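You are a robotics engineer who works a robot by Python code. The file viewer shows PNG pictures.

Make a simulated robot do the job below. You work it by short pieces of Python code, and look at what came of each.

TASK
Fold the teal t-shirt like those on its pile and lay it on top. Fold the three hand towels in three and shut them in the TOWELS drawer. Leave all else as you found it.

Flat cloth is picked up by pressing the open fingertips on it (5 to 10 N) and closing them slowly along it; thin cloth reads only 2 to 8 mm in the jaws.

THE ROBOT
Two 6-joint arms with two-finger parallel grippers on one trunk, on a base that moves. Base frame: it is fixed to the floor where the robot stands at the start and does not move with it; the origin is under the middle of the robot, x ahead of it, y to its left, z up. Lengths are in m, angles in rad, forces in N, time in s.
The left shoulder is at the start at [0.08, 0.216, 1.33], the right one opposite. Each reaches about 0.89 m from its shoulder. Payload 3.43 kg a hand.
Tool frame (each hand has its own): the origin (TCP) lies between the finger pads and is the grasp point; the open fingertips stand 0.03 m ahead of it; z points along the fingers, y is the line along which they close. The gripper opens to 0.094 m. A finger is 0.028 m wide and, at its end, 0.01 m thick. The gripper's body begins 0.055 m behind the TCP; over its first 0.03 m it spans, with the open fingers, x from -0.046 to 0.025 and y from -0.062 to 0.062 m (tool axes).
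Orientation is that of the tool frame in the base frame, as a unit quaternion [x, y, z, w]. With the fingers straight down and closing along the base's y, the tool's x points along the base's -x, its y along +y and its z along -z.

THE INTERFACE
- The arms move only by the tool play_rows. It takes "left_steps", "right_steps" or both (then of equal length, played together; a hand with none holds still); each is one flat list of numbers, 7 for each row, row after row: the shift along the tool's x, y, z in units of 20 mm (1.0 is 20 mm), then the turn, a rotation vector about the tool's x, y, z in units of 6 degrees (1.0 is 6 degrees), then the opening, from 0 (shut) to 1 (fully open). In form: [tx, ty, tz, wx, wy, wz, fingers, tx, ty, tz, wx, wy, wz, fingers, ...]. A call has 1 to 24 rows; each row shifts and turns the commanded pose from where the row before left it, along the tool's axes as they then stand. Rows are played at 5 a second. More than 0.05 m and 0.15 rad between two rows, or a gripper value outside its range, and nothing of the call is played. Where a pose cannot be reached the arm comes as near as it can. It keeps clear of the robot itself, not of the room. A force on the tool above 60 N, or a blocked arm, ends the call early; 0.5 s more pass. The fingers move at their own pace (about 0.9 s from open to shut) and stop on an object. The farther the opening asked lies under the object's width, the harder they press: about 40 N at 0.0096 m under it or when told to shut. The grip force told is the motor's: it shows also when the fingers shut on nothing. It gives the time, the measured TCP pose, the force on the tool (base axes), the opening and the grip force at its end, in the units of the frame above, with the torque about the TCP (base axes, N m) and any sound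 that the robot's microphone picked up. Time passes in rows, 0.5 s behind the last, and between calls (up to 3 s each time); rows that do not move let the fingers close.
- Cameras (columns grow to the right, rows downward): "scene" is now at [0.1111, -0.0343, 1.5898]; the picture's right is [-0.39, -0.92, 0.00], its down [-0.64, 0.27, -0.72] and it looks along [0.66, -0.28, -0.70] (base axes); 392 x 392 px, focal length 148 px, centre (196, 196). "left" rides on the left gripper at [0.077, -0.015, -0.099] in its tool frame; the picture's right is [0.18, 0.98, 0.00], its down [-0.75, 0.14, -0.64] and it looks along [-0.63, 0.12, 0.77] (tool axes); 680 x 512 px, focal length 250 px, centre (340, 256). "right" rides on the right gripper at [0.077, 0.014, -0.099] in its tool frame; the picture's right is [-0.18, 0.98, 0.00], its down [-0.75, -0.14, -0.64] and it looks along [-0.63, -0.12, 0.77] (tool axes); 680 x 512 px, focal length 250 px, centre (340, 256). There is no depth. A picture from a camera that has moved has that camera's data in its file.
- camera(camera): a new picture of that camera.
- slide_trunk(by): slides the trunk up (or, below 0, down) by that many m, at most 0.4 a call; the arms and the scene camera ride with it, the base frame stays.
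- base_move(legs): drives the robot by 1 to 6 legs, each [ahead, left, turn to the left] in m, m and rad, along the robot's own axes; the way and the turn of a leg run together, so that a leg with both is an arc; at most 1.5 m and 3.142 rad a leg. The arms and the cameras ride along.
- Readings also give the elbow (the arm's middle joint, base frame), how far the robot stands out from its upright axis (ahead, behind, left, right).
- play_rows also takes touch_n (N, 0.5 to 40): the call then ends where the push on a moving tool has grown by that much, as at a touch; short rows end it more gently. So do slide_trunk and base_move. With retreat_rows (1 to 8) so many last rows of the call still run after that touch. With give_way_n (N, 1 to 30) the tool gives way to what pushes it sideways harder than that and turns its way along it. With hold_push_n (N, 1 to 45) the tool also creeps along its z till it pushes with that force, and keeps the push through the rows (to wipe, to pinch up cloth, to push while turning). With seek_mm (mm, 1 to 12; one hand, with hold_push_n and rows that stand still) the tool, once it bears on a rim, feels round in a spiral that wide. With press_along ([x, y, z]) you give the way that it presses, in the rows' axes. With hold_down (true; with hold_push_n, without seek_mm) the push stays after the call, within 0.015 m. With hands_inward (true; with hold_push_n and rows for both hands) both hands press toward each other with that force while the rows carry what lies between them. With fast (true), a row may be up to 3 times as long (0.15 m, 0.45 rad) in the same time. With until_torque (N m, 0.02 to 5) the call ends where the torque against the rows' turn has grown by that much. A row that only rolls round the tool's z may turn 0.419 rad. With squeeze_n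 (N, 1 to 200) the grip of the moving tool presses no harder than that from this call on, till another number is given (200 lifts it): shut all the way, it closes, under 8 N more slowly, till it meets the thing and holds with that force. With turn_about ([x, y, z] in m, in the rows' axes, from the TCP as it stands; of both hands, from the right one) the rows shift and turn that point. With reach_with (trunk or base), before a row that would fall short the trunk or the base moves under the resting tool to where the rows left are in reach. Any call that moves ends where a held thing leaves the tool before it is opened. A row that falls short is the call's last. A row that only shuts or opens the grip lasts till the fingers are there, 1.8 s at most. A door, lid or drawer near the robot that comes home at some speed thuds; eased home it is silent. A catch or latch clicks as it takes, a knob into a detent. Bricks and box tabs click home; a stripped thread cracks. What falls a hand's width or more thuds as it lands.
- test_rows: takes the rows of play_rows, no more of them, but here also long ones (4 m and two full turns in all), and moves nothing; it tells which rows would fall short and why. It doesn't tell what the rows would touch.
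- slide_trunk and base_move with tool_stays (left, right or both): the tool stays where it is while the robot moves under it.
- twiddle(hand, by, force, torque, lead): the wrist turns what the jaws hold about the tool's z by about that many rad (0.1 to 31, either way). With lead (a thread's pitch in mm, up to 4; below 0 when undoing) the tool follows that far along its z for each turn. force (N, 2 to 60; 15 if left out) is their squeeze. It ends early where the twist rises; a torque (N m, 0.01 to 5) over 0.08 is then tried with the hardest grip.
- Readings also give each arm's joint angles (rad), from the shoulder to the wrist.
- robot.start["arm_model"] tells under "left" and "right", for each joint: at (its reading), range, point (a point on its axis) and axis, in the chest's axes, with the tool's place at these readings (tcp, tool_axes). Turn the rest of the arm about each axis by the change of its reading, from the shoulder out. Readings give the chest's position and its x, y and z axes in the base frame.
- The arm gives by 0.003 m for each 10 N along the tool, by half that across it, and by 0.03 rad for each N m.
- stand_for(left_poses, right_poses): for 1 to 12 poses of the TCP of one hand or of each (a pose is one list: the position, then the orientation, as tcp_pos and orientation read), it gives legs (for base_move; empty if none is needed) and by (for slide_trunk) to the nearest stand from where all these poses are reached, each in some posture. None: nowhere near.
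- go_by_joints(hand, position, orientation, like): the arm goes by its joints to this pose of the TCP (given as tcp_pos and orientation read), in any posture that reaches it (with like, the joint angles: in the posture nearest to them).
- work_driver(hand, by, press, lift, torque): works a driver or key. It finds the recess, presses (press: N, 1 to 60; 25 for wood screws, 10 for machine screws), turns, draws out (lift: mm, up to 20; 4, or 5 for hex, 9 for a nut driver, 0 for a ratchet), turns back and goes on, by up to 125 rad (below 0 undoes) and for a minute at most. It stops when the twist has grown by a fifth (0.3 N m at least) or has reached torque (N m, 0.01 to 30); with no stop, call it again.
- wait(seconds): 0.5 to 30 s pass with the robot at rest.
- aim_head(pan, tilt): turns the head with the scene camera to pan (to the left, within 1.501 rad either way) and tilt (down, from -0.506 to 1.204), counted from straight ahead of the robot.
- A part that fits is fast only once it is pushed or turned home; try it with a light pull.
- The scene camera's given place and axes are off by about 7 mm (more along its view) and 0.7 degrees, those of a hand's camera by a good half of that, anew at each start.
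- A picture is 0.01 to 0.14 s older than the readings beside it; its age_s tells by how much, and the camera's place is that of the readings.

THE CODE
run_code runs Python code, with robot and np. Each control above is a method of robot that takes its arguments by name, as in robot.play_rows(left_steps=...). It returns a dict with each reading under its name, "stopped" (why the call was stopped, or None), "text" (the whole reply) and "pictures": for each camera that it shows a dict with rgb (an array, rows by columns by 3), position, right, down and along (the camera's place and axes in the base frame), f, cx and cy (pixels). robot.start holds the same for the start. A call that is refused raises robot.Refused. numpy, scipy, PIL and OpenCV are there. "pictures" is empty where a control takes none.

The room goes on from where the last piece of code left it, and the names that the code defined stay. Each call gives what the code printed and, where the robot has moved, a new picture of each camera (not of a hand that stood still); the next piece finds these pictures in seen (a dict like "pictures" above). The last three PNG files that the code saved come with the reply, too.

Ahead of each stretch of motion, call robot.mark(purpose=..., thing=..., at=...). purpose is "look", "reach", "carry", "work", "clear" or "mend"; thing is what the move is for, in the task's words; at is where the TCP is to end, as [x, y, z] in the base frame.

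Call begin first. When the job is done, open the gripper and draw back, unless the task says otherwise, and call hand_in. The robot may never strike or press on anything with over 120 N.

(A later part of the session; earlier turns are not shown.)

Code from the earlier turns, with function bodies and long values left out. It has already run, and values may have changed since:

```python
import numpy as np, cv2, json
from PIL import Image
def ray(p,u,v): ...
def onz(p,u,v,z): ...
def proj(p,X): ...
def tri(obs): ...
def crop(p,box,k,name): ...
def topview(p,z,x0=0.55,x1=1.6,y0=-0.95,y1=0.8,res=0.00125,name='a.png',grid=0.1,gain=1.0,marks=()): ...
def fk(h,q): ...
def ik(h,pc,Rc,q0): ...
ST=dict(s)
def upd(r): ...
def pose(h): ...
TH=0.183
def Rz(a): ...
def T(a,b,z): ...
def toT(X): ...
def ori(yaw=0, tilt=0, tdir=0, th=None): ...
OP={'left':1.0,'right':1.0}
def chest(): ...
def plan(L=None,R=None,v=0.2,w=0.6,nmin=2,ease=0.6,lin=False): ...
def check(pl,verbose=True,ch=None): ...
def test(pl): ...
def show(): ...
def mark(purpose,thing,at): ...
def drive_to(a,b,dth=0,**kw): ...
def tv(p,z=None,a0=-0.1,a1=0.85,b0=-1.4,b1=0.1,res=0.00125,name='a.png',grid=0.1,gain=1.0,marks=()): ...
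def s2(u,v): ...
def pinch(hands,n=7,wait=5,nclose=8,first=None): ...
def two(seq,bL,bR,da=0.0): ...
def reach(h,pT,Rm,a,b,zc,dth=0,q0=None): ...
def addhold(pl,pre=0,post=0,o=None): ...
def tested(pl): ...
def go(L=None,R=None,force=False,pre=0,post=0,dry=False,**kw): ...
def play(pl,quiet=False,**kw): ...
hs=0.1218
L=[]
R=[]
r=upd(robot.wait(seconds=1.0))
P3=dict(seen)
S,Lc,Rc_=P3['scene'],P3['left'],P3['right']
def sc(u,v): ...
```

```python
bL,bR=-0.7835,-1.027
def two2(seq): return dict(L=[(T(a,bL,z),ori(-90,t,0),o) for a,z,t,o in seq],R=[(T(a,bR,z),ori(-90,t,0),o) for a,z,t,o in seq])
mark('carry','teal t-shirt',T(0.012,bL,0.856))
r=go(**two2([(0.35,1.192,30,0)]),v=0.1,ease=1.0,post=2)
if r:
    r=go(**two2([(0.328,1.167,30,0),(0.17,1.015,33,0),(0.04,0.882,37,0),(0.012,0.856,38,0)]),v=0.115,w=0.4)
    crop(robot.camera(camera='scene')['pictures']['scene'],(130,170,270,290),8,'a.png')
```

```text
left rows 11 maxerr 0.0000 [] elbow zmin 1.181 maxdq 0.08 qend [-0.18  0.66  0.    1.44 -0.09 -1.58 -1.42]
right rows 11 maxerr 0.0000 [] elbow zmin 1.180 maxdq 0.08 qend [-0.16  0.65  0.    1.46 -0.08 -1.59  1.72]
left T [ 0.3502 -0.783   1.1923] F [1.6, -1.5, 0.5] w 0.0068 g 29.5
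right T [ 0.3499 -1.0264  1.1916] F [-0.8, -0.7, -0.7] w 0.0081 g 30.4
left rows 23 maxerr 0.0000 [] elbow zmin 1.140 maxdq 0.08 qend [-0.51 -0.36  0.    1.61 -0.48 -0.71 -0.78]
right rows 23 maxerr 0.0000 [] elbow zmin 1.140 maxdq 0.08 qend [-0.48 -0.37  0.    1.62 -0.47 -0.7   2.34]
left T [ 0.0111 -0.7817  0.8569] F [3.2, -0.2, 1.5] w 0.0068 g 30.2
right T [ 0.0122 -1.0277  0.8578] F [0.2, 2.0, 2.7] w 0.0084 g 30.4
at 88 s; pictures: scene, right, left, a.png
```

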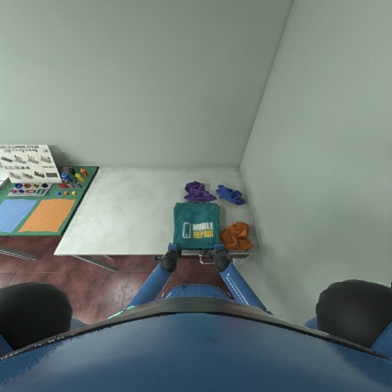

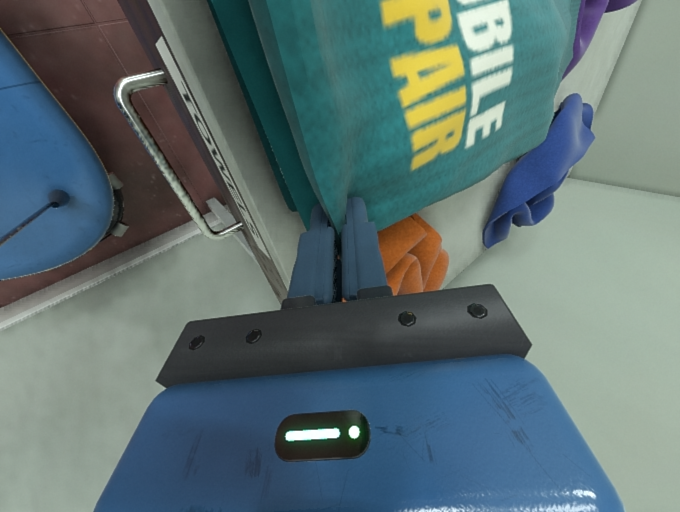

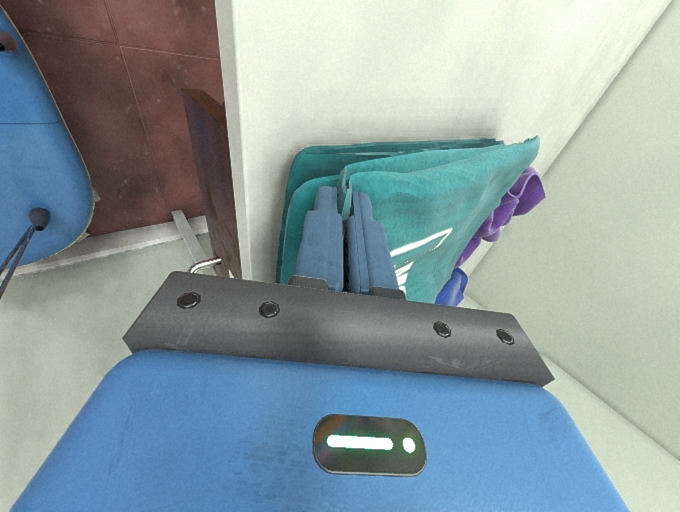

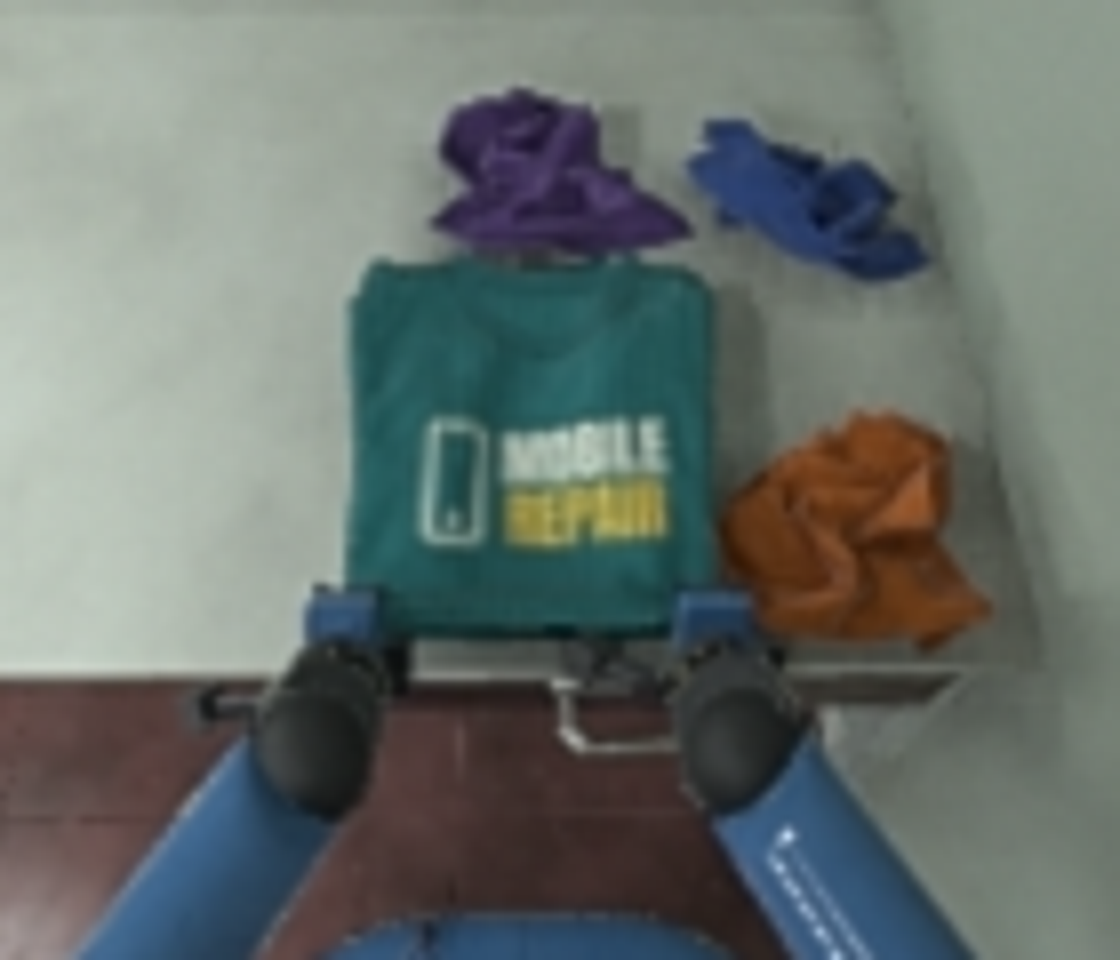

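```python
OP['left']=OP['right']=0.3
mark('clear','teal t-shirt',T(0.02,bL,1.0))
r=go(**two2([(-0.012,0.892,36,0.35),(0.0,0.95,30,0.45),(0.04,1.02,22,0.55)]),v=0.16,pre=3)
S=robot.camera(camera='scene')['pictures']['scene']
crop(S,(130,170,270,290),8,'a.png')
```

```text
left rows 8 maxerr 0.0000 [] elbow zmin 1.143 maxdq 0.15 qend [-0.37 -0.22  0.    2.12 -0.14 -1.54 -1.22]
right rows 8 maxerr 0.0000 [] elbow zmin 1.144 maxdq 0.16 qend [-0.35 -0.23  0.    2.13 -0.13 -1.53  1.9 ]
left T [ 0.0411 -0.7839  1.0186] F [-0.2, 0.1, 0.6] w 0.0519 g 0.0
right T [ 0.0395 -1.0273  1.0183] F [-1.4, 0.6, -0.7] w 0.0513 g 0.0
at 92 s; pictures: scene, right, left, a.png
```

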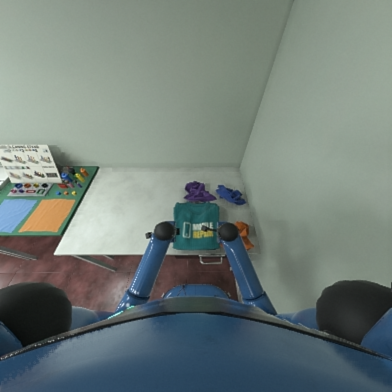

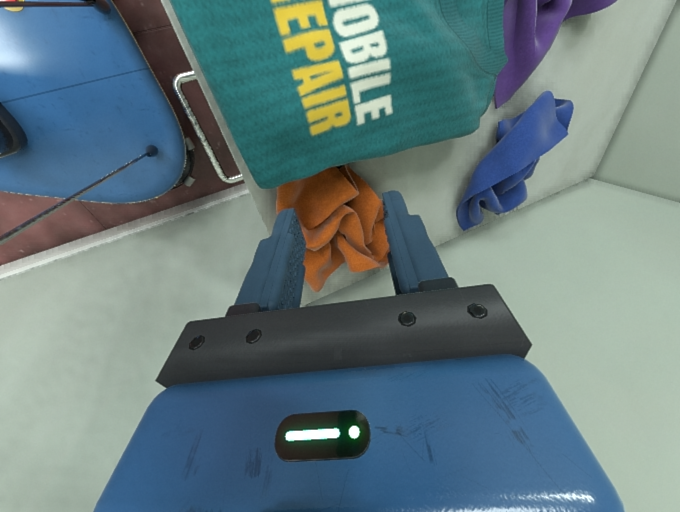

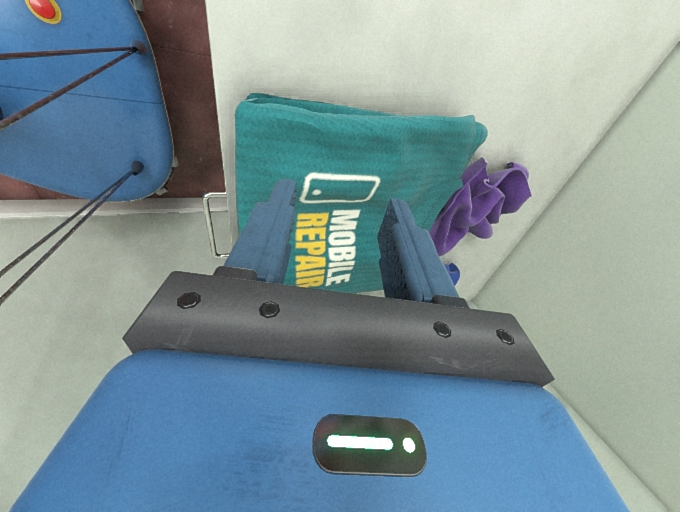

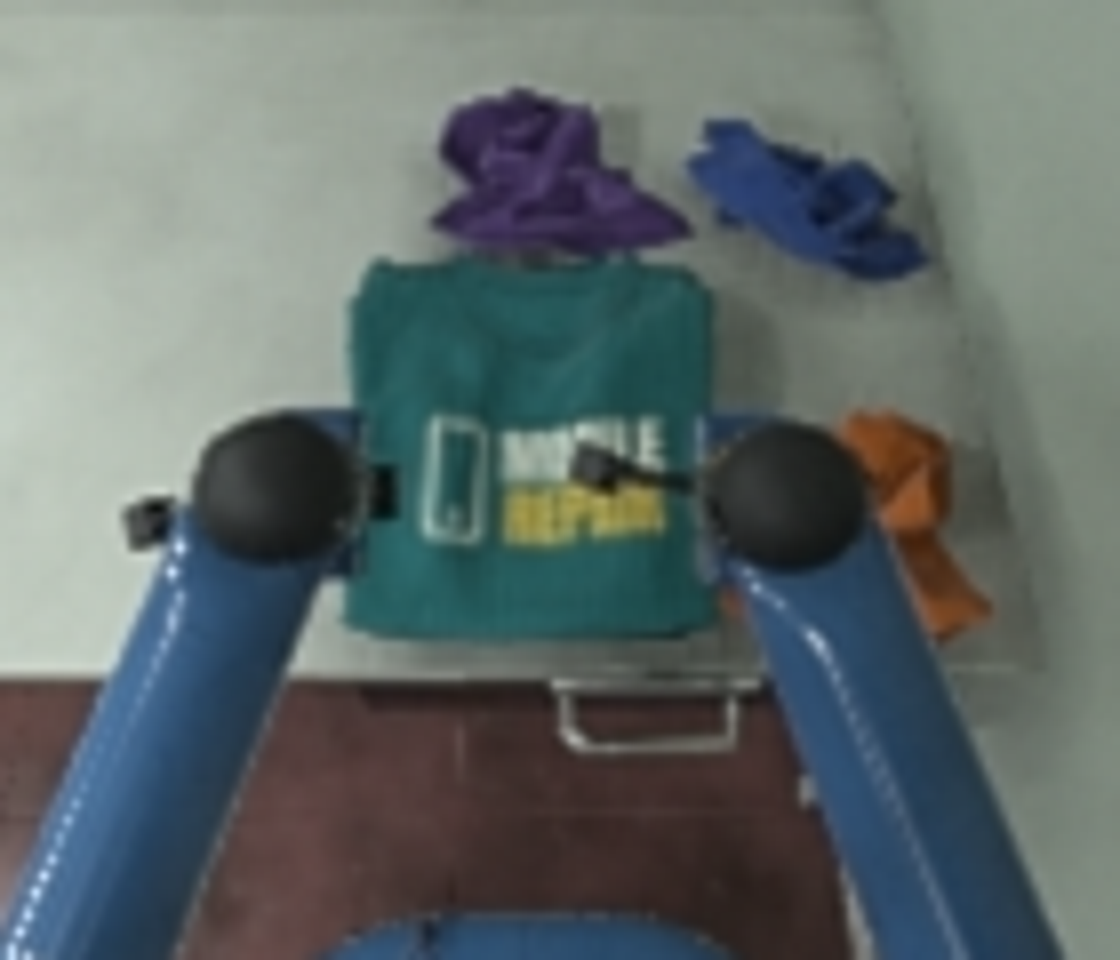

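```python
P4=dict(seen);S,Lc,Rc_=P4['scene'],P4['left'],P4['right']
def sc(u,v): return (S,130+u/8,170+v/8)
for k,o in {'hL':[sc(577,745),(Lc,206,197),(Rc_,177,80)],'hR':[sc(729,745),(Lc,215,254),(Rc_,226,180)]}.items():
    X,e=tri(o);print(k,toT(X),e)
crop(Rc_,(430,0,630,240),4,'a.png')
crop(Lc,(410,130,550,280),6,'b.png')
crop(P3['right'],(110,160,280,300),6,'c.png')
```

```text
hL [-0.0386 -0.9443  0.6593] [array([ 0.1, -0.6]), array([ 0.2, -1.6]), array([-3. ,  2.2])]
hR [-0.039  -1.0788  0.6578] [array([ 0.7, -0.4]), array([ 0.7, -0.4]), array([-3.5, -1.7])]
at 92 s; pictures: a.png, b.png, c.png
```

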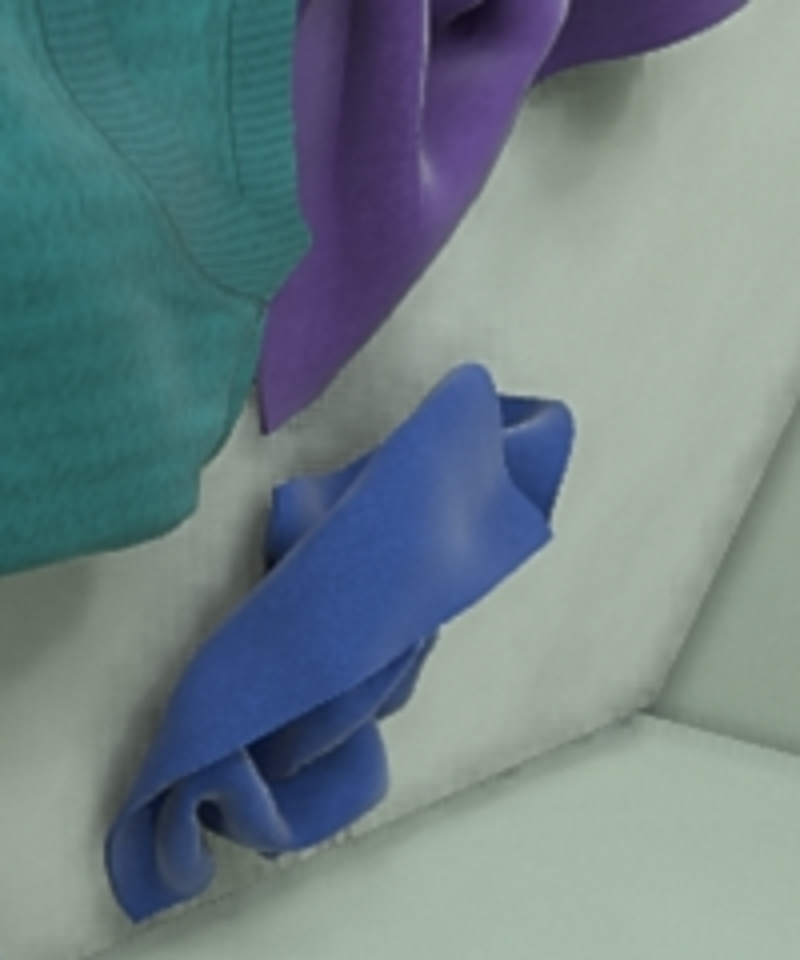

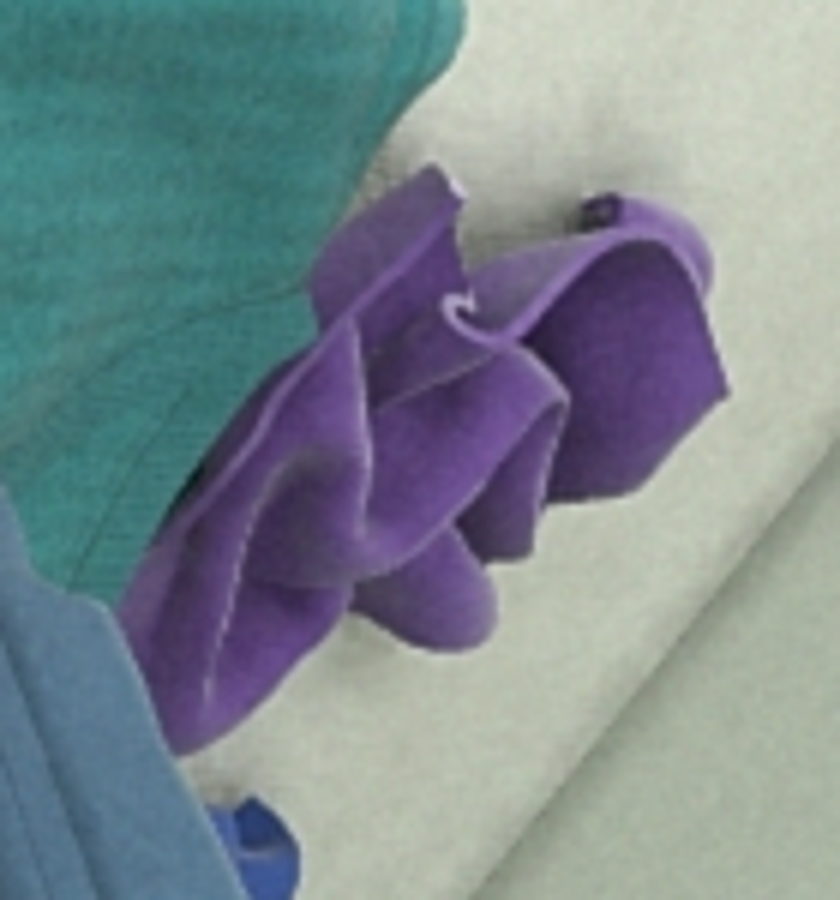

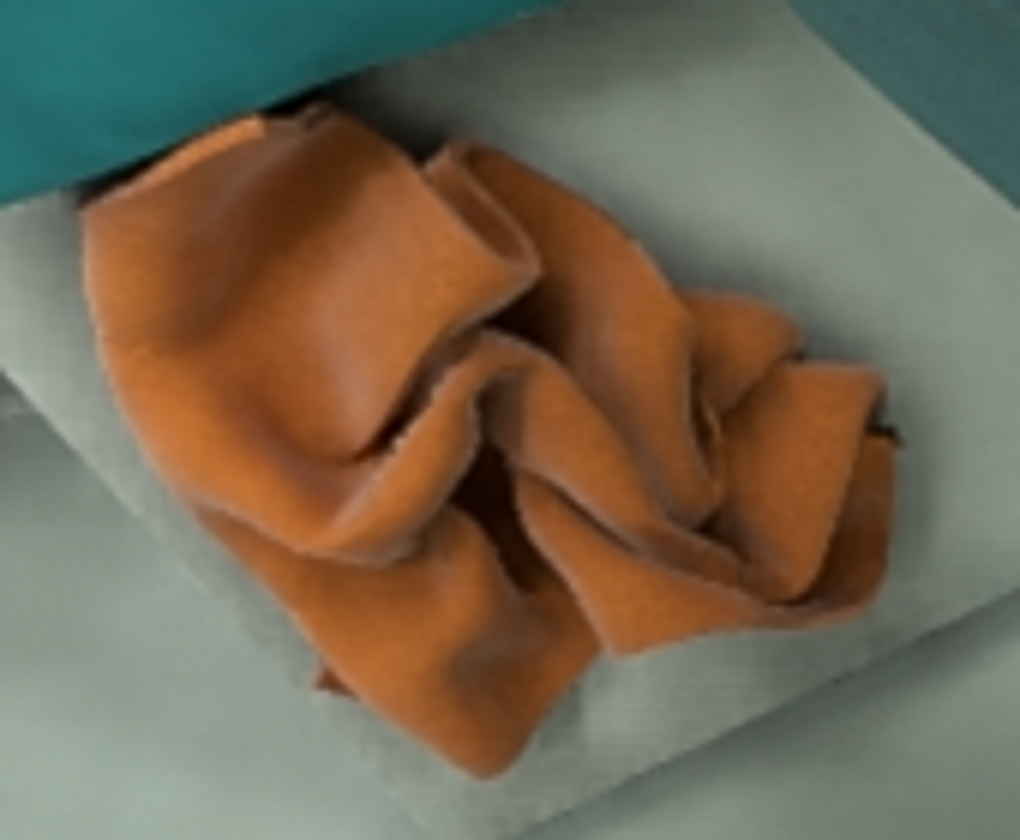

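```python
for pT,t in[((-0.05,-1.011,0.667),45),((-0.2,-1.011,0.667),45),((-0.36,-1.011,0.667),45),((-0.05,-1.011,0.667),50)]:
    print(pT,t,reach('right',pT,ori(-90,t,0),-0.75,-0.85,1.26,q0=np.array(ST['right_joint angles'])))
mark('reach','TOWELS drawer',T(-0.10,-1.011,0.72))
drive_to(-0.75,-0.85)
r=upd(robot.slide_trunk(by=-0.245));print(r['stopped'],ST['chest position']);show()
```

```text
(-0.05, -1.011, 0.667) 45 (array([-0.11,  0.45,  0.  ,  0.8 , -0.18, -0.47,  1.81]), np.float64(0.0), array([ 0.27, -0.19, -0.31]))
(-0.2, -1.011, 0.667) 45 (array([-0.17, -0.04,  0.  ,  1.46, -0.19, -0.65,  1.84]), np.float64(0.0), array([ 0.1 , -0.21, -0.36]))
(-0.36, -1.011, 0.667) 45 (array([-0.32, -0.46,  0.  ,  1.8 , -0.39, -0.62,  2.12]), np.float64(0.0), array([-0.04, -0.26, -0.34]))
(-0.05, -1.011, 0.667) 50 (array([-0.12,  0.42,  0.  ,  0.79, -0.26, -0.35,  1.89]), np.float64(0.0), array([ 0.26, -0.19, -0.32]))
base [-0.7534 -0.8517  0.    ] -0.0020000000000000018 None [0.46, 0.34, 0.35, 0.36]
None [0.1017, -0.3888, 1.2595]
left T [-0.3453 -0.7334  0.775 ] F [0.5, -1.0, 0.9] w 0.0519 g 0.2
right T [-0.3479 -0.977   0.7738] F [-1.7, 0.6, 0.9] w 0.0513 g 0.1
at 98 s; pictures: scene, right, left
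```

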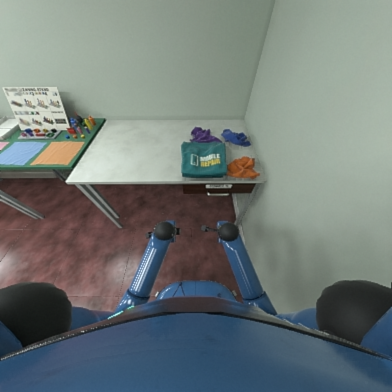

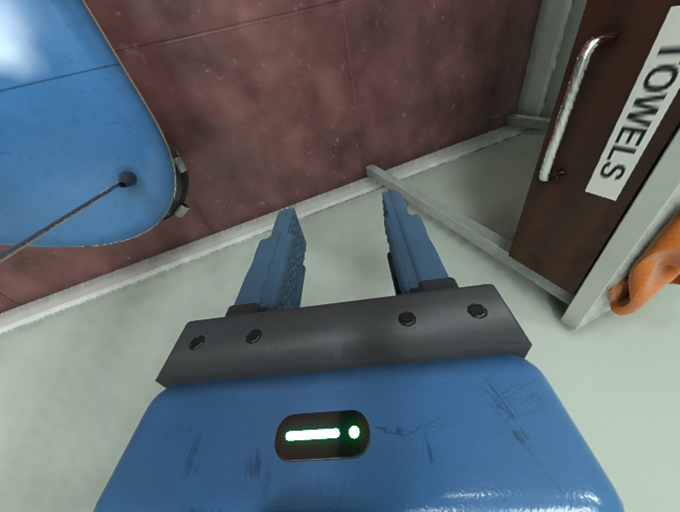

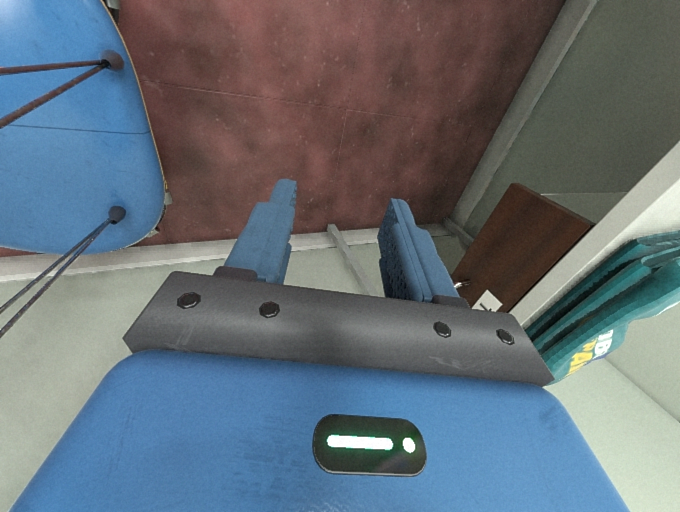

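```python
P5=dict(seen)
for k,o in {'hL':[(P4['scene'],130+577/8,170+745/8),(P4['left'],206,197),(P4['right'],177,80),(P5['right'],588,46)],'hR':[(P4['scene'],130+729/8,170+745/8),(P4['left'],215,254),(P4['right'],226,180),(P5['right'],543,176)],
 'dBL':[(P5['left'],513,183),(P5['scene'],183,193.5)],'dBR':[(P5['right'],509,256),(P5['scene'],251,193)]}.items():
    X,e=tri(o);print(k,toT(X),e)
r=go(L=[(T(-0.30,-0.66,0.85),ori(-60,30,0),0.6),(T(-0.27,-0.62,0.92),ori(-30,35,0),0.65)],R=[(T(-0.22,-1.0,0.75),ori(-90,38,0),0.45),(T(-0.10,-1.011,0.715),ori(-90,45,0),0.36)],v=0.2)
```

```text
hL [-0.0383 -0.9429  0.6688] [array([-0., -1.]), array([0.3, 0.3]), array([-4.3,  0.9]), array([-3.1,  0.2])]
hR [-0.0385 -1.0748  0.668 ] [array([ 0.3, -0.8]), array([0.8, 1.3]), array([-4.3, -2.2]), array([-2.7,  0.5])]
dBL [-0.0073 -0.7574  0.6426] [array([ 2.3, -1.1]), array([0.3, 0.3])]
dBR [ 0.0039 -1.2553  0.6354] [array([ 1. , -0.6]), array([0.2, 0.2])]
left rows 12 maxerr 0.0000 [] elbow zmin 0.895 maxdq 0.09 qend [ 0.05 -0.02  0.    2.34  0.03 -1.72 -0.56]
right rows 12 maxerr 0.0000 [] elbow zmin 0.895 maxdq 0.11 qend [-0.13  0.22  0.    1.29 -0.13 -0.74  1.76]
left T [-0.271  -0.6207  0.9198] F [1.2, -0.5, -0.2] w 0.0618 g 0.0
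right T [-0.1005 -1.0112  0.7143] F [-3.9, 1.3, -0.6] w 0.0343 g 0.2
at 101 s; pictures: scene, right, left
```

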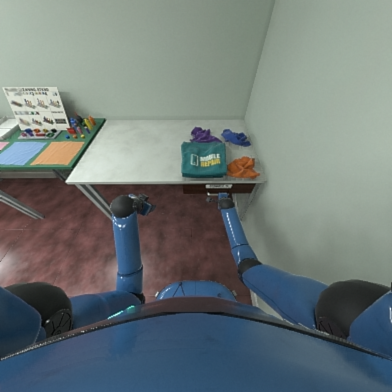

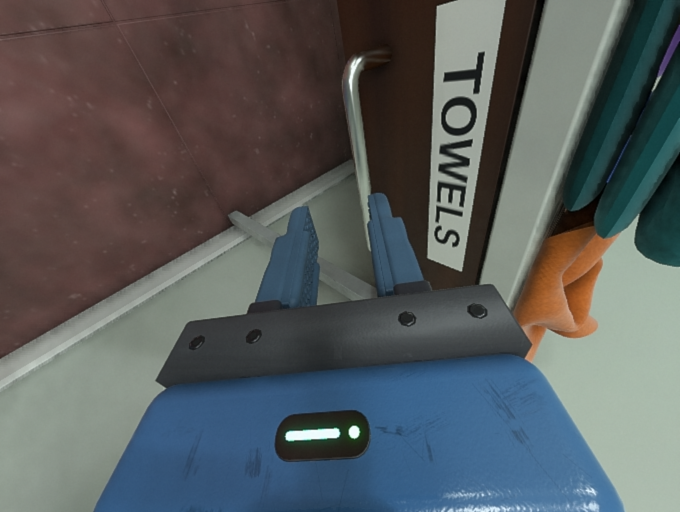

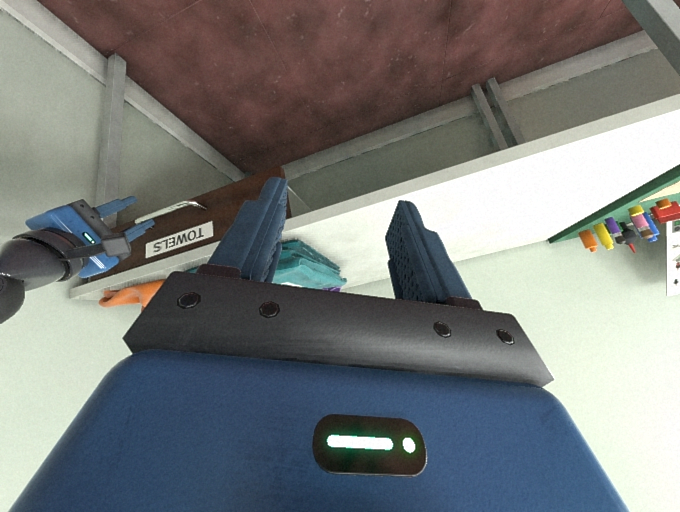

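```python
P6=dict(seen)
# bar as a line along b: solve (a,z) from right-camera views
def linefit(obs):
    A=[];b=[]
    for p,u,v in obs:
        o,d=ray(p,u,v);o=toT(o);d=d@Rz(TH);n=np.array([d[2],-d[0]]);n/=np.linalg.norm(n);A.append(n);b.append(n@o[[0,2]])
    x=np.linalg.lstsq(np.array(A),np.array(b),rcond=None)[0];return x,np.array(A)@x-b
print(linefit([(P6['right'],357,130),(P6['right'],353,105),(P5['right'],563,118),(P4['right'],200,135),(P4['left'],210,226),(P6['left'],160,212)]))
print(linefit([(P6['right'],357,130),(P5['right'],563,118),(P4['right'],200,135)]))
X,e=tri([(P6['right'],463,272),(P5['right'],616,200),(P6['left'],145,257)]);print('label',toT(X),e)
X,e=tri([(P6['right'],428,262),(P5['right'],585,191),(P6['left'],146,243)]);print('label',toT(X),e)
```

```text
(array([-0.0386,  0.6721]), array([ 0.0032,  0.0028, -0.0006,  0.0005, -0.0012, -0.0048]))
(array([-0.0375,  0.6726]), array([ 0.002 , -0.0017, -0.0005]))
label [-0.0132 -1.0865  0.7404] [array([-4.8,  2.6]), array([ 0.9, -1.5]), array([1.1, 1.3])]
label [-0.0112 -1.0896  0.7086] [array([-4.7, -0.7]), array([ 0.6, -0.3]), array([0.3, 1.7])]
at 101 s; pictures: none, as the robot has not moved
```

```python
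mark('reach','TOWELS drawer',T(-0.046,-1.011,0.68))
r=go(R=[(T(-0.074,-1.011,0.706),None,0.36),(T(-0.046,-1.011,0.680),None,0.36)],v=0.08,touch_n=10)
if r and not r['stopped']:
    r=upd(robot.play_rows(right_steps=[0,0,0,0,0,0,0.0]*2,squeeze_n=30));OP['right']=0;show()
```

```text
right rows 7 maxerr 0.0000 [] elbow zmin 0.915 maxdq 0.10 qend [-0.11  0.45  0.    0.84 -0.16 -0.52  1.8 ]
left T [-0.2709 -0.6207  0.9196] F [1.3, -0.6, -0.3] w 0.0618 g 0.1
right T [-0.0461 -1.0114  0.6807] F [-2.9, 1.9, 0.1] w 0.0343 g 0.0
left T [-0.2707 -0.6207  0.9194] F [1.5, -0.1, 0.8] w 0.0618 g 0.1
right T [-0.0441 -1.0114  0.6828] F [0.7, 2.9, 2.2] w 0.0099 g 24.3
at 106 s; pictures: scene, right
```

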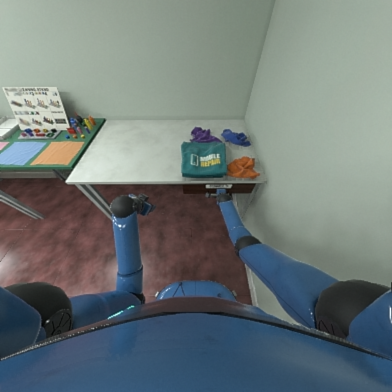

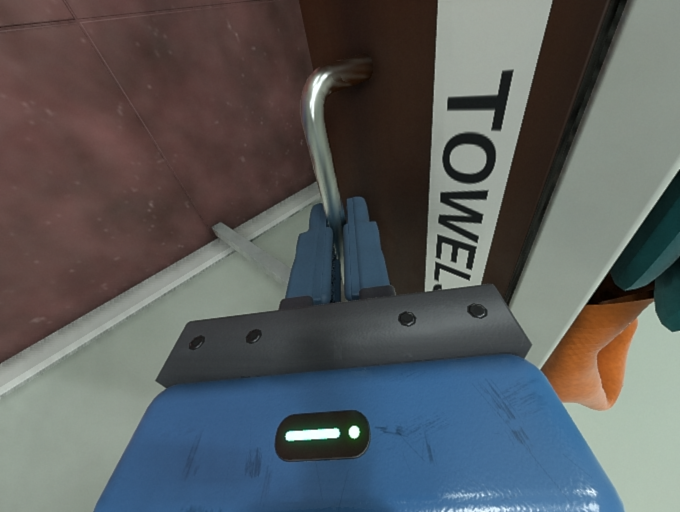

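```python
mark('work','TOWELS drawer',T(-0.294,-1.011,0.683))
r=go(R=[(T(-0.294,-1.0114,0.6828),None,0)],v=0.1,ease=1.0,give_way_n=8,squeeze_n=200)
crop(robot.camera(camera='scene')['pictures']['scene'],(160,150,290,260),8,'a.png')
```

```text
right rows 16 maxerr 0.0000 [] elbow zmin 0.895 maxdq 0.10 qend [-0.23 -0.3   0.    1.75 -0.26 -0.68  1.93]
left T [-0.27   -0.6206  0.9194] F [1.0, -0.2, 0.6] w 0.0618 g 0.1
right T [-0.293  -1.0131  0.6833] F [7.5, -0.9, -3.2] w 0.0097 g 40.4
at 110 s; pictures: scene, right, a.png
```

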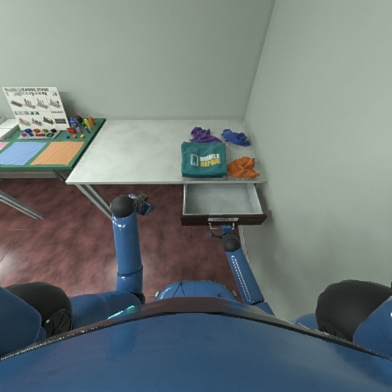

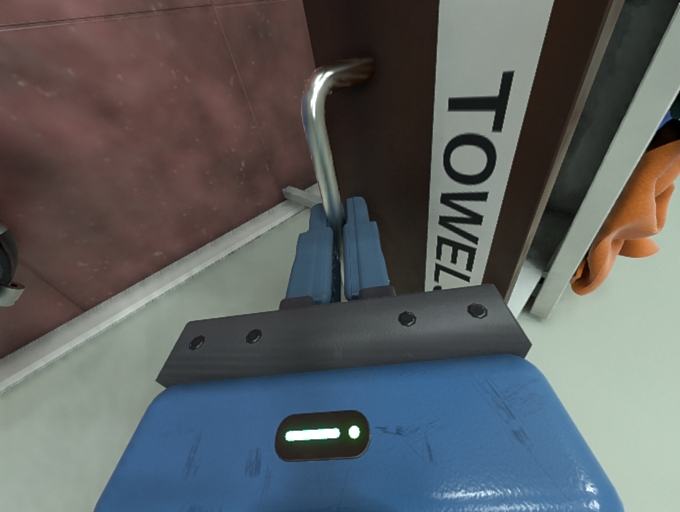

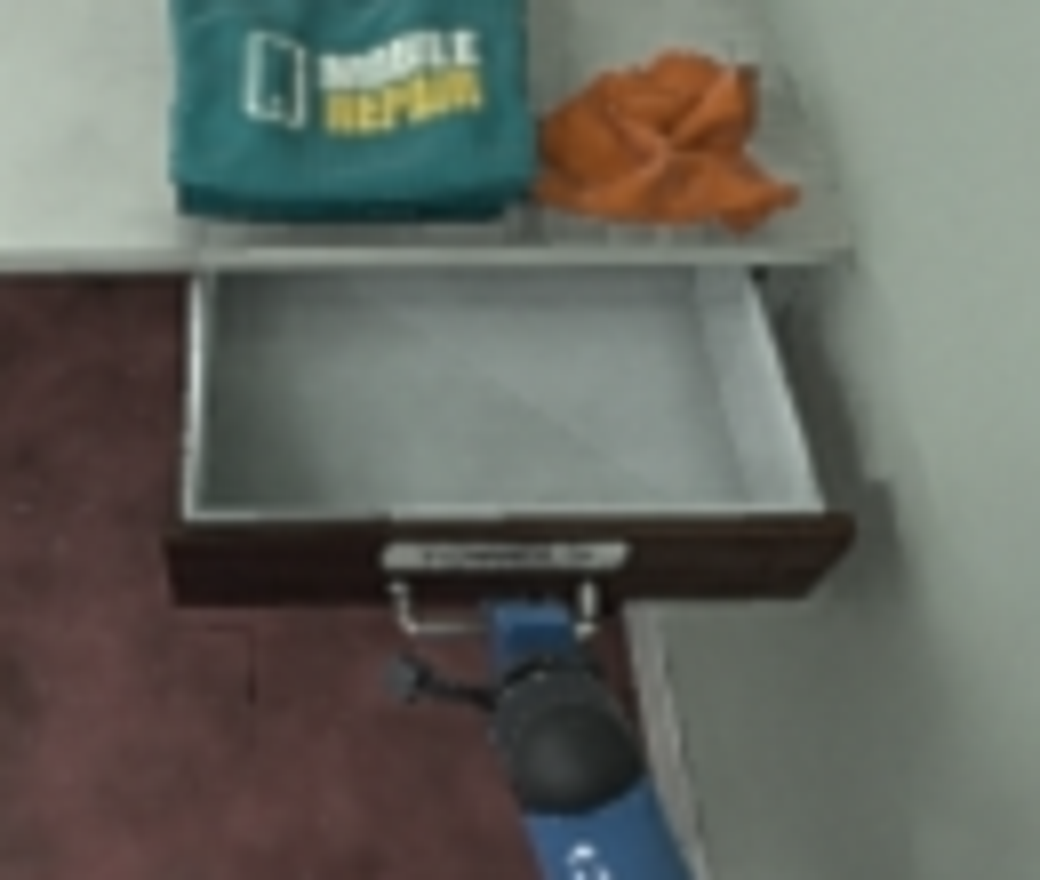

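```python
S=seen['scene'];P7=dict(seen)
def sc(u,v): return (S,160+u/8,150+v/8)
for z in(0.65,0.66): print('floor',z,[toT(onz(*sc(*uv),z)) for uv in[(697,303),(450,305),(760,508),(235,305)]])
for z in(0.735,0.745): print('rim',z,[toT(onz(*sc(*uv),z)) for uv in[(200,512),(815,510),(203,275),(745,272),(165,540),(852,530)]])
```

```text
floor 0.65 [array([ 0.0421, -1.229 ,  0.65  ]), array([ 0.0395, -0.9998,  0.65  ]), array([-0.1733, -1.2376,  0.65  ]), array([ 0.0393, -0.8007,  0.65  ])]
floor 0.66 [array([ 0.0341, -1.2246,  0.66  ]), array([ 0.0315, -0.9981,  0.66  ]), array([-0.1788, -1.2331,  0.66  ]), array([ 0.0313, -0.8013,  0.66  ])]
rim 0.735 [array([-0.224 , -0.7854,  0.735 ]), array([-0.2217, -1.2395,  0.735 ]), array([ 0.0039, -0.7776,  0.735 ]), array([ 0.0077, -1.2391,  0.735 ]), array([-0.2471, -0.761 ,  0.735 ]), array([-0.2382, -1.2622,  0.735 ])]
rim 0.745 [array([-0.2295, -0.7862,  0.745 ]), array([-0.2272, -1.2345,  0.745 ]), array([-0.0045, -0.7786,  0.745 ]), array([-0.0007, -1.2341,  0.745 ]), array([-0.2522, -0.7621,  0.745 ]), array([-0.2435, -1.2569,  0.745 ])]
at 110 s; pictures: none, as the robot has not moved
```

```python
X,e=tri([(P4['right'],151,151),(P4['left'],137,168)]);print('knob',toT(X)-[-0.3623,-0.9013,0],e)
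zb=X[2]
for uv in[(22,150),(0,158),(5,105)]: print(toT(onz(P4['right'],*uv,zb))-[-0.3623,-0.9013,0])
OP['right']=0.36
mark('clear','TOWELS drawer',T(-0.25,-1.04,0.93))
r=go(R=[(T(-0.325,-1.013,0.72),ori(-90,42,0),0.4),(T(-0.325,-1.025,0.82),ori(-65,38,0),0.5),(T(-0.25,-1.05,0.93),ori(-20,38,0),0.6)],v=0.2,pre=2)
```

```text
knob [ 0.1372 -0.1681  0.2561] [array([-1.2,  0.5]), array([ 1.3, -0.1])]
[-0.1036 -0.0941  0.2561]
[-0.1521 -0.0982  0.2561]
[-0.0633 -0.01    0.2561]
right rows 14 maxerr 0.0000 [] elbow zmin 0.895 maxdq 0.16 qend [-0.05  0.01  0.    2.32 -0.04 -1.68  0.39]
left T [-0.2709 -0.6202  0.9199] F [1.5, -0.7, -0.1] w 0.0618 g 0.0
right T [-0.2526 -1.0488  0.9307] F [-3.0, -0.6, -1.3] w 0.0568 g 0.0
at 115 s; pictures: scene, right
```

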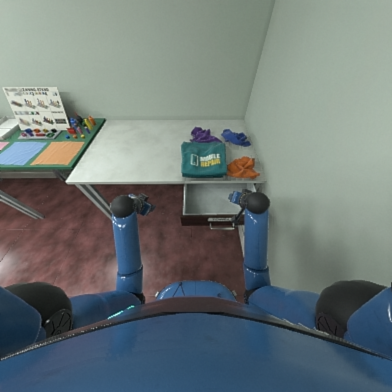

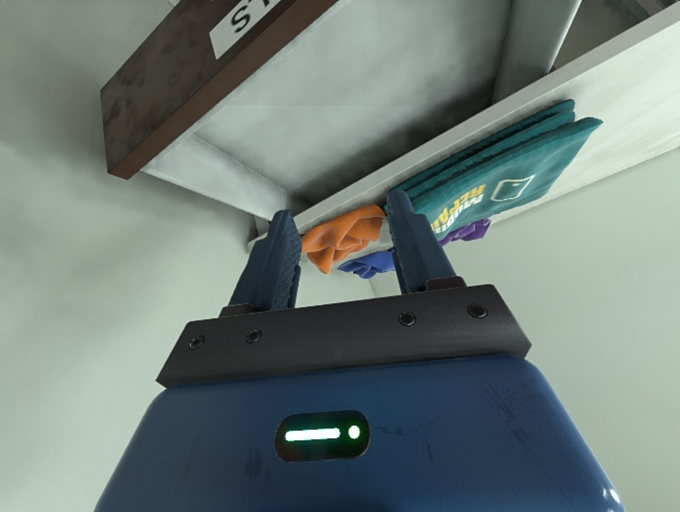

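```python
def drive_via(pts,**kw):
    x,y,h=ST['robot x, y, heading'];legs=[]
    for a,b,dth in pts:
        g=T(a,b,0);d=Rz(-h)@(g-[x,y,0]);t=TH+dth-h
        if abs(t)>1e-4:
            V=np.array([[np.sin(t)/t,-(1-np.cos(t))/t],[(1-np.cos(t))/t,np.sin(t)/t]]);l=np.linalg.solve(V,d[:2])
        else: l=d[:2]
        legs.append([float(l[0]),float(l[1]),float(t)]);x,y,h=g[0],g[1],TH+dth
    r=upd(robot.base_move(legs=legs,**kw))
    x,y,h=ST['robot x, y, heading'];print('base',toT([x,y,0]),round(h-TH,3),r['stopped'],ST['stands out'],ST['chest position'][2]);show()
    return r
mark('reach','purple hand towel',T(0.25,-0.74,0.93))
r=drive_via([(-0.52,-0.59,0),(-0.25,-0.54,0)])
```

```text
base [-0.2557 -0.5333  0.    ] 0.014 None [0.54, 0.4, 0.34, 0.35] 1.2596
left T [ 0.2249 -0.2997  0.9204] F [1.2, -1.5, 0.8] w 0.0618 g 0.0
right T [ 0.2468 -0.728   0.9313] F [-1.3, 1.4, 1.0] w 0.0568 g 0.0
at 120 s; pictures: scene, right, left
```

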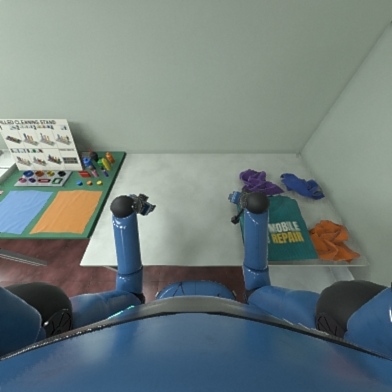

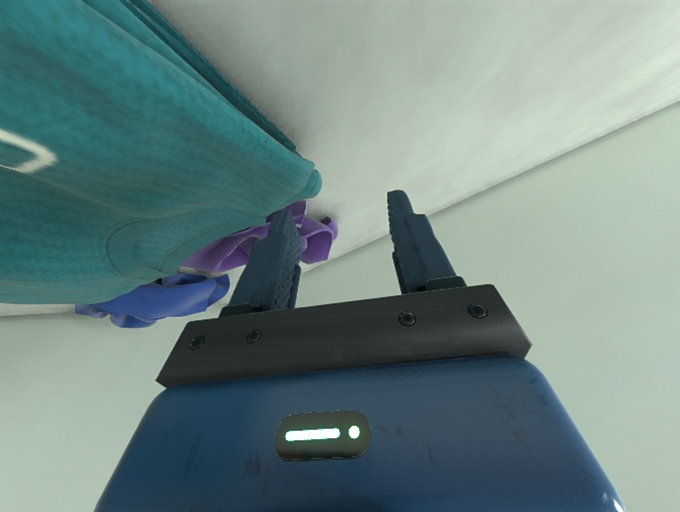

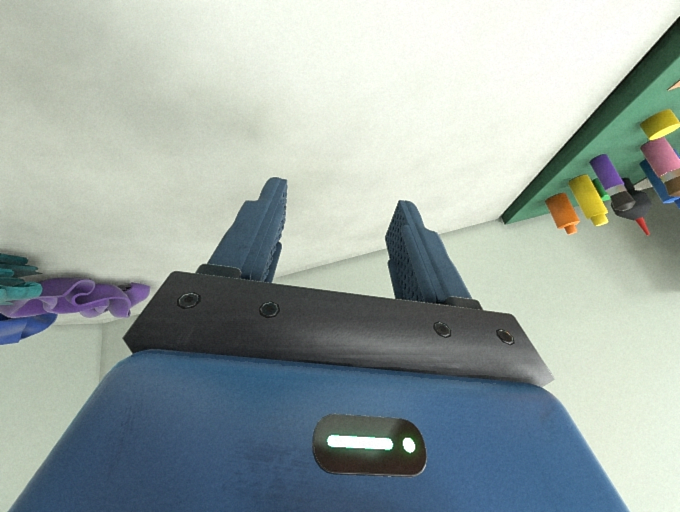

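```python
mark('reach','purple hand towel',T(0.39,-1.0,0.95))
r=go(R=[(T(0.32,-0.85,0.96),ori(-20,28,-10),0.55),(T(0.39,-1.0,0.95),ori(-25,15,-25),0.5)],v=0.2)
```

```text
right rows 10 maxerr 0.0000 [] elbow zmin 0.898 maxdq 0.16 qend [ 0.43  0.74  0.    1.37 -0.01 -1.85  0.02]
left T [ 0.2264 -0.2996  0.9198] F [1.7, -1.1, 0.1] w 0.0618 g 0.0
right T [ 0.3914 -1.0004  0.9488] F [-2.2, 0.5, -0.9] w 0.0486 g 0.0
at 122 s; pictures: scene, right
```

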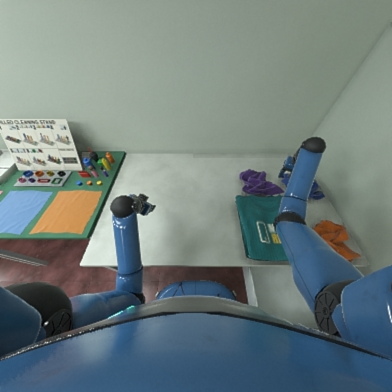

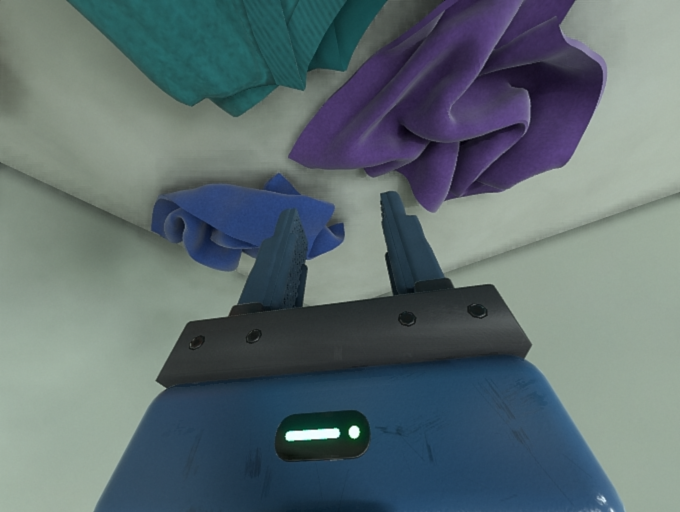

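```python
P8=dict(seen)
X,e=tri([(P8['right'],288,156),(P4['right'],430+266/4,436/4),(P4['scene'],130+695/8,170+234/8)]);print('purple tip',toT(X),e)
X,e=tri([(P8['right'],335,205),(P4['right'],430+552/4,538/4)]);print('blue c',toT(X),e)
X,e=tri([(P8['right'],279,172),(P4['right'],430+274/4,486/4)]);print('blue c2',toT(X),e)
tv(P8['right'],0.79,a0=0.28,a1=0.68,b0=-1.33,b1=-0.75,res=0.0005,name='b.png',grid=0.05,gain=1.4)
crop(P8['right'],(270,0,620,230),3.5,'a.png')
```

```text
purple tip [ 0.4079 -1.0694  0.7779] [array([ 0. , -1.9]), array([ 1.1, -1.7]), array([ 0.4, -0. ])]
blue c [ 0.4384 -1.0685  0.8638] [array([-29.6,  23.8]), array([  0.6, -28.1])]
blue c2 [ 0.418  -1.0935  0.7767] [array([ 0.2, -0.5]), array([0.2, 0.3])]
at 122 s; pictures: b.png, a.png
```

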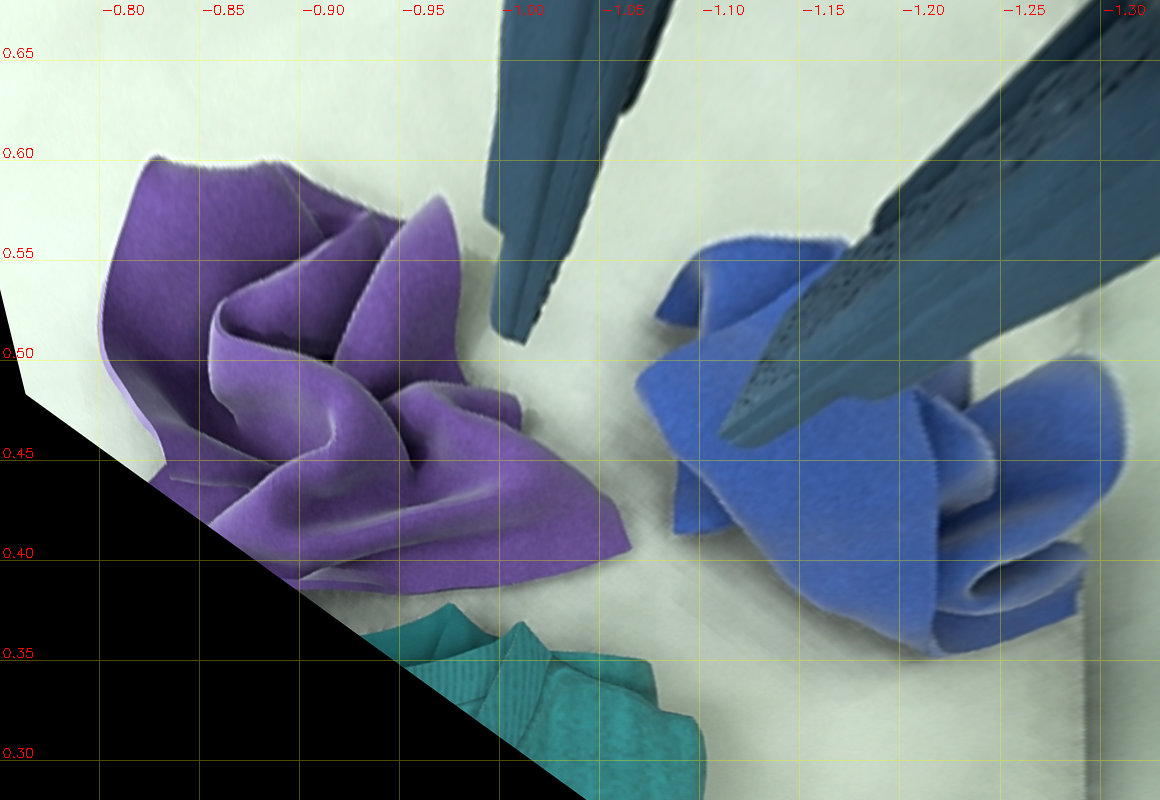

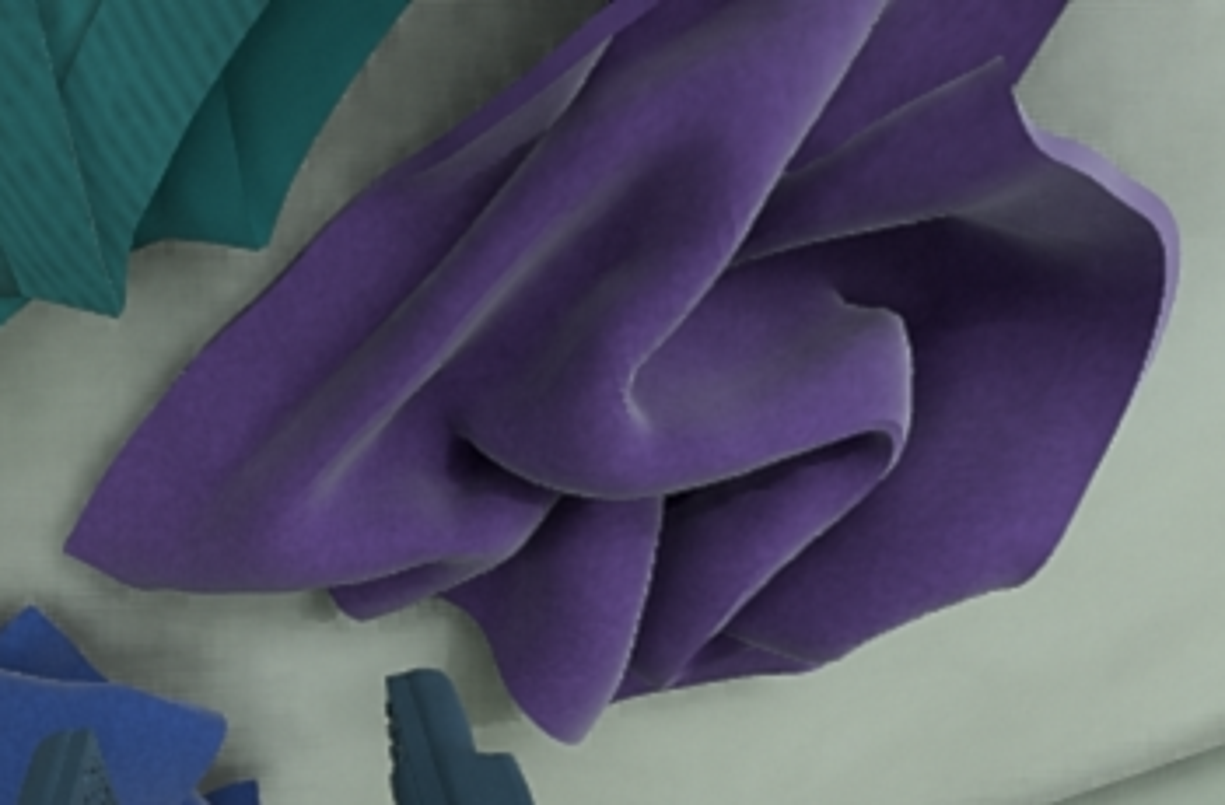

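```python
def tip2tcp(tip,Rm): return T(*tip)-0.03*Rm[:,2]
Rg=ori(-12,10,-12)
mark('reach','purple hand towel',tip2tcp((0.413,-1.038,0.785),Rg))
r=go(R=[(tip2tcp((0.408,-1.036,0.85),Rg),Rg,0.42),(tip2tcp((0.411,-1.038,0.80),Rg),Rg,0.40)],v=0.12)
```

```text
right rows 8 maxerr 0.0000 [] elbow zmin 1.017 maxdq 0.10 qend [ 0.49  0.83  0.    0.83  0.05 -1.49 -0.27]
left T [ 0.2265 -0.2995  0.9198] F [1.8, -1.1, 0.0] w 0.0618 g 0.0
right T [ 0.4053 -1.0368  0.8296] F [-2.1, 1.2, 2.0] w 0.0376 g 0.0
at 124 s; pictures: scene, right
```

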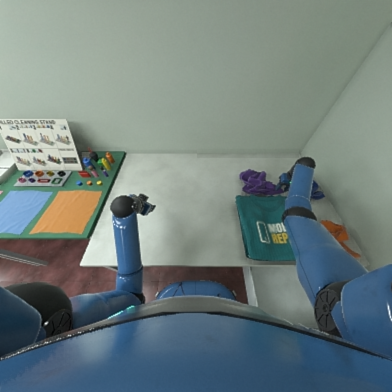

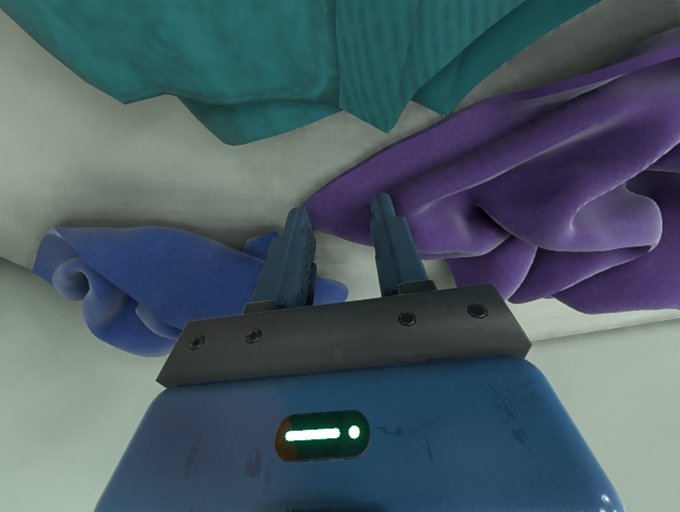

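```python
def overlay(p,h,poses=(),pts=(),box=None,k=3,name='a.png',gain=1.3):
    box=box or (0,0,p['rgb'].shape[1],p['rgb'].shape[0])
    im=np.array(Image.fromarray(np.clip(p['rgb']*float(gain),0,255).astype(np.uint8)).crop(box).resize((int((box[2]-box[0])*k),int((box[3]-box[1])*k)),Image.BICUBIC))
    f=lambda X:((proj(p,X)-box[:2])*k).astype(np.int32)
    for (pp,Rm,w),col in zip(poses,[(255,255,0),(0,255,0),(255,0,0),(0,255,255)]):
        for sg in(-1,1):
            q=np.array([[x,sg*(w/2+y),0.03] for x,y in[(-0.011,0),(0.011,0),(0.011,0.01),(-0.011,0.01)]])@Rm.T+pp
            cv2.polylines(im,[f(q)],True,col,1)
            q=np.array([[x,sg*w/2,z] for x,z in[(-0.011,0.03),(0.011,0.03),(0.014,-0.01),(-0.014,-0.01)]])@Rm.T+pp
            cv2.polylines(im,[f(q)],True,col,1)
    for X in pts: cv2.drawMarker(im,tuple(int(x) for x in f(np.array(X))),(255,0,0),cv2.MARKER_CROSS,14,1)
    Image.fromarray(im).save(name)
p,Rm=pose('right')
overlay(seen['right'],'right',[(p,Rm,0.0376),(p+Rm[:,2]*0.017,Rm,0.0376)],box=(230,130,480,300),k=4)
X,e=tri([(seen['right'],302,204),(P8['right'],288,156)]);print(toT(X),e)
```

```text
[ 0.4059 -1.0645  0.7822] [array([-3.7,  4.6]), array([ 1.7, -3.4])]
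at 124 s; pictures: a.png
```

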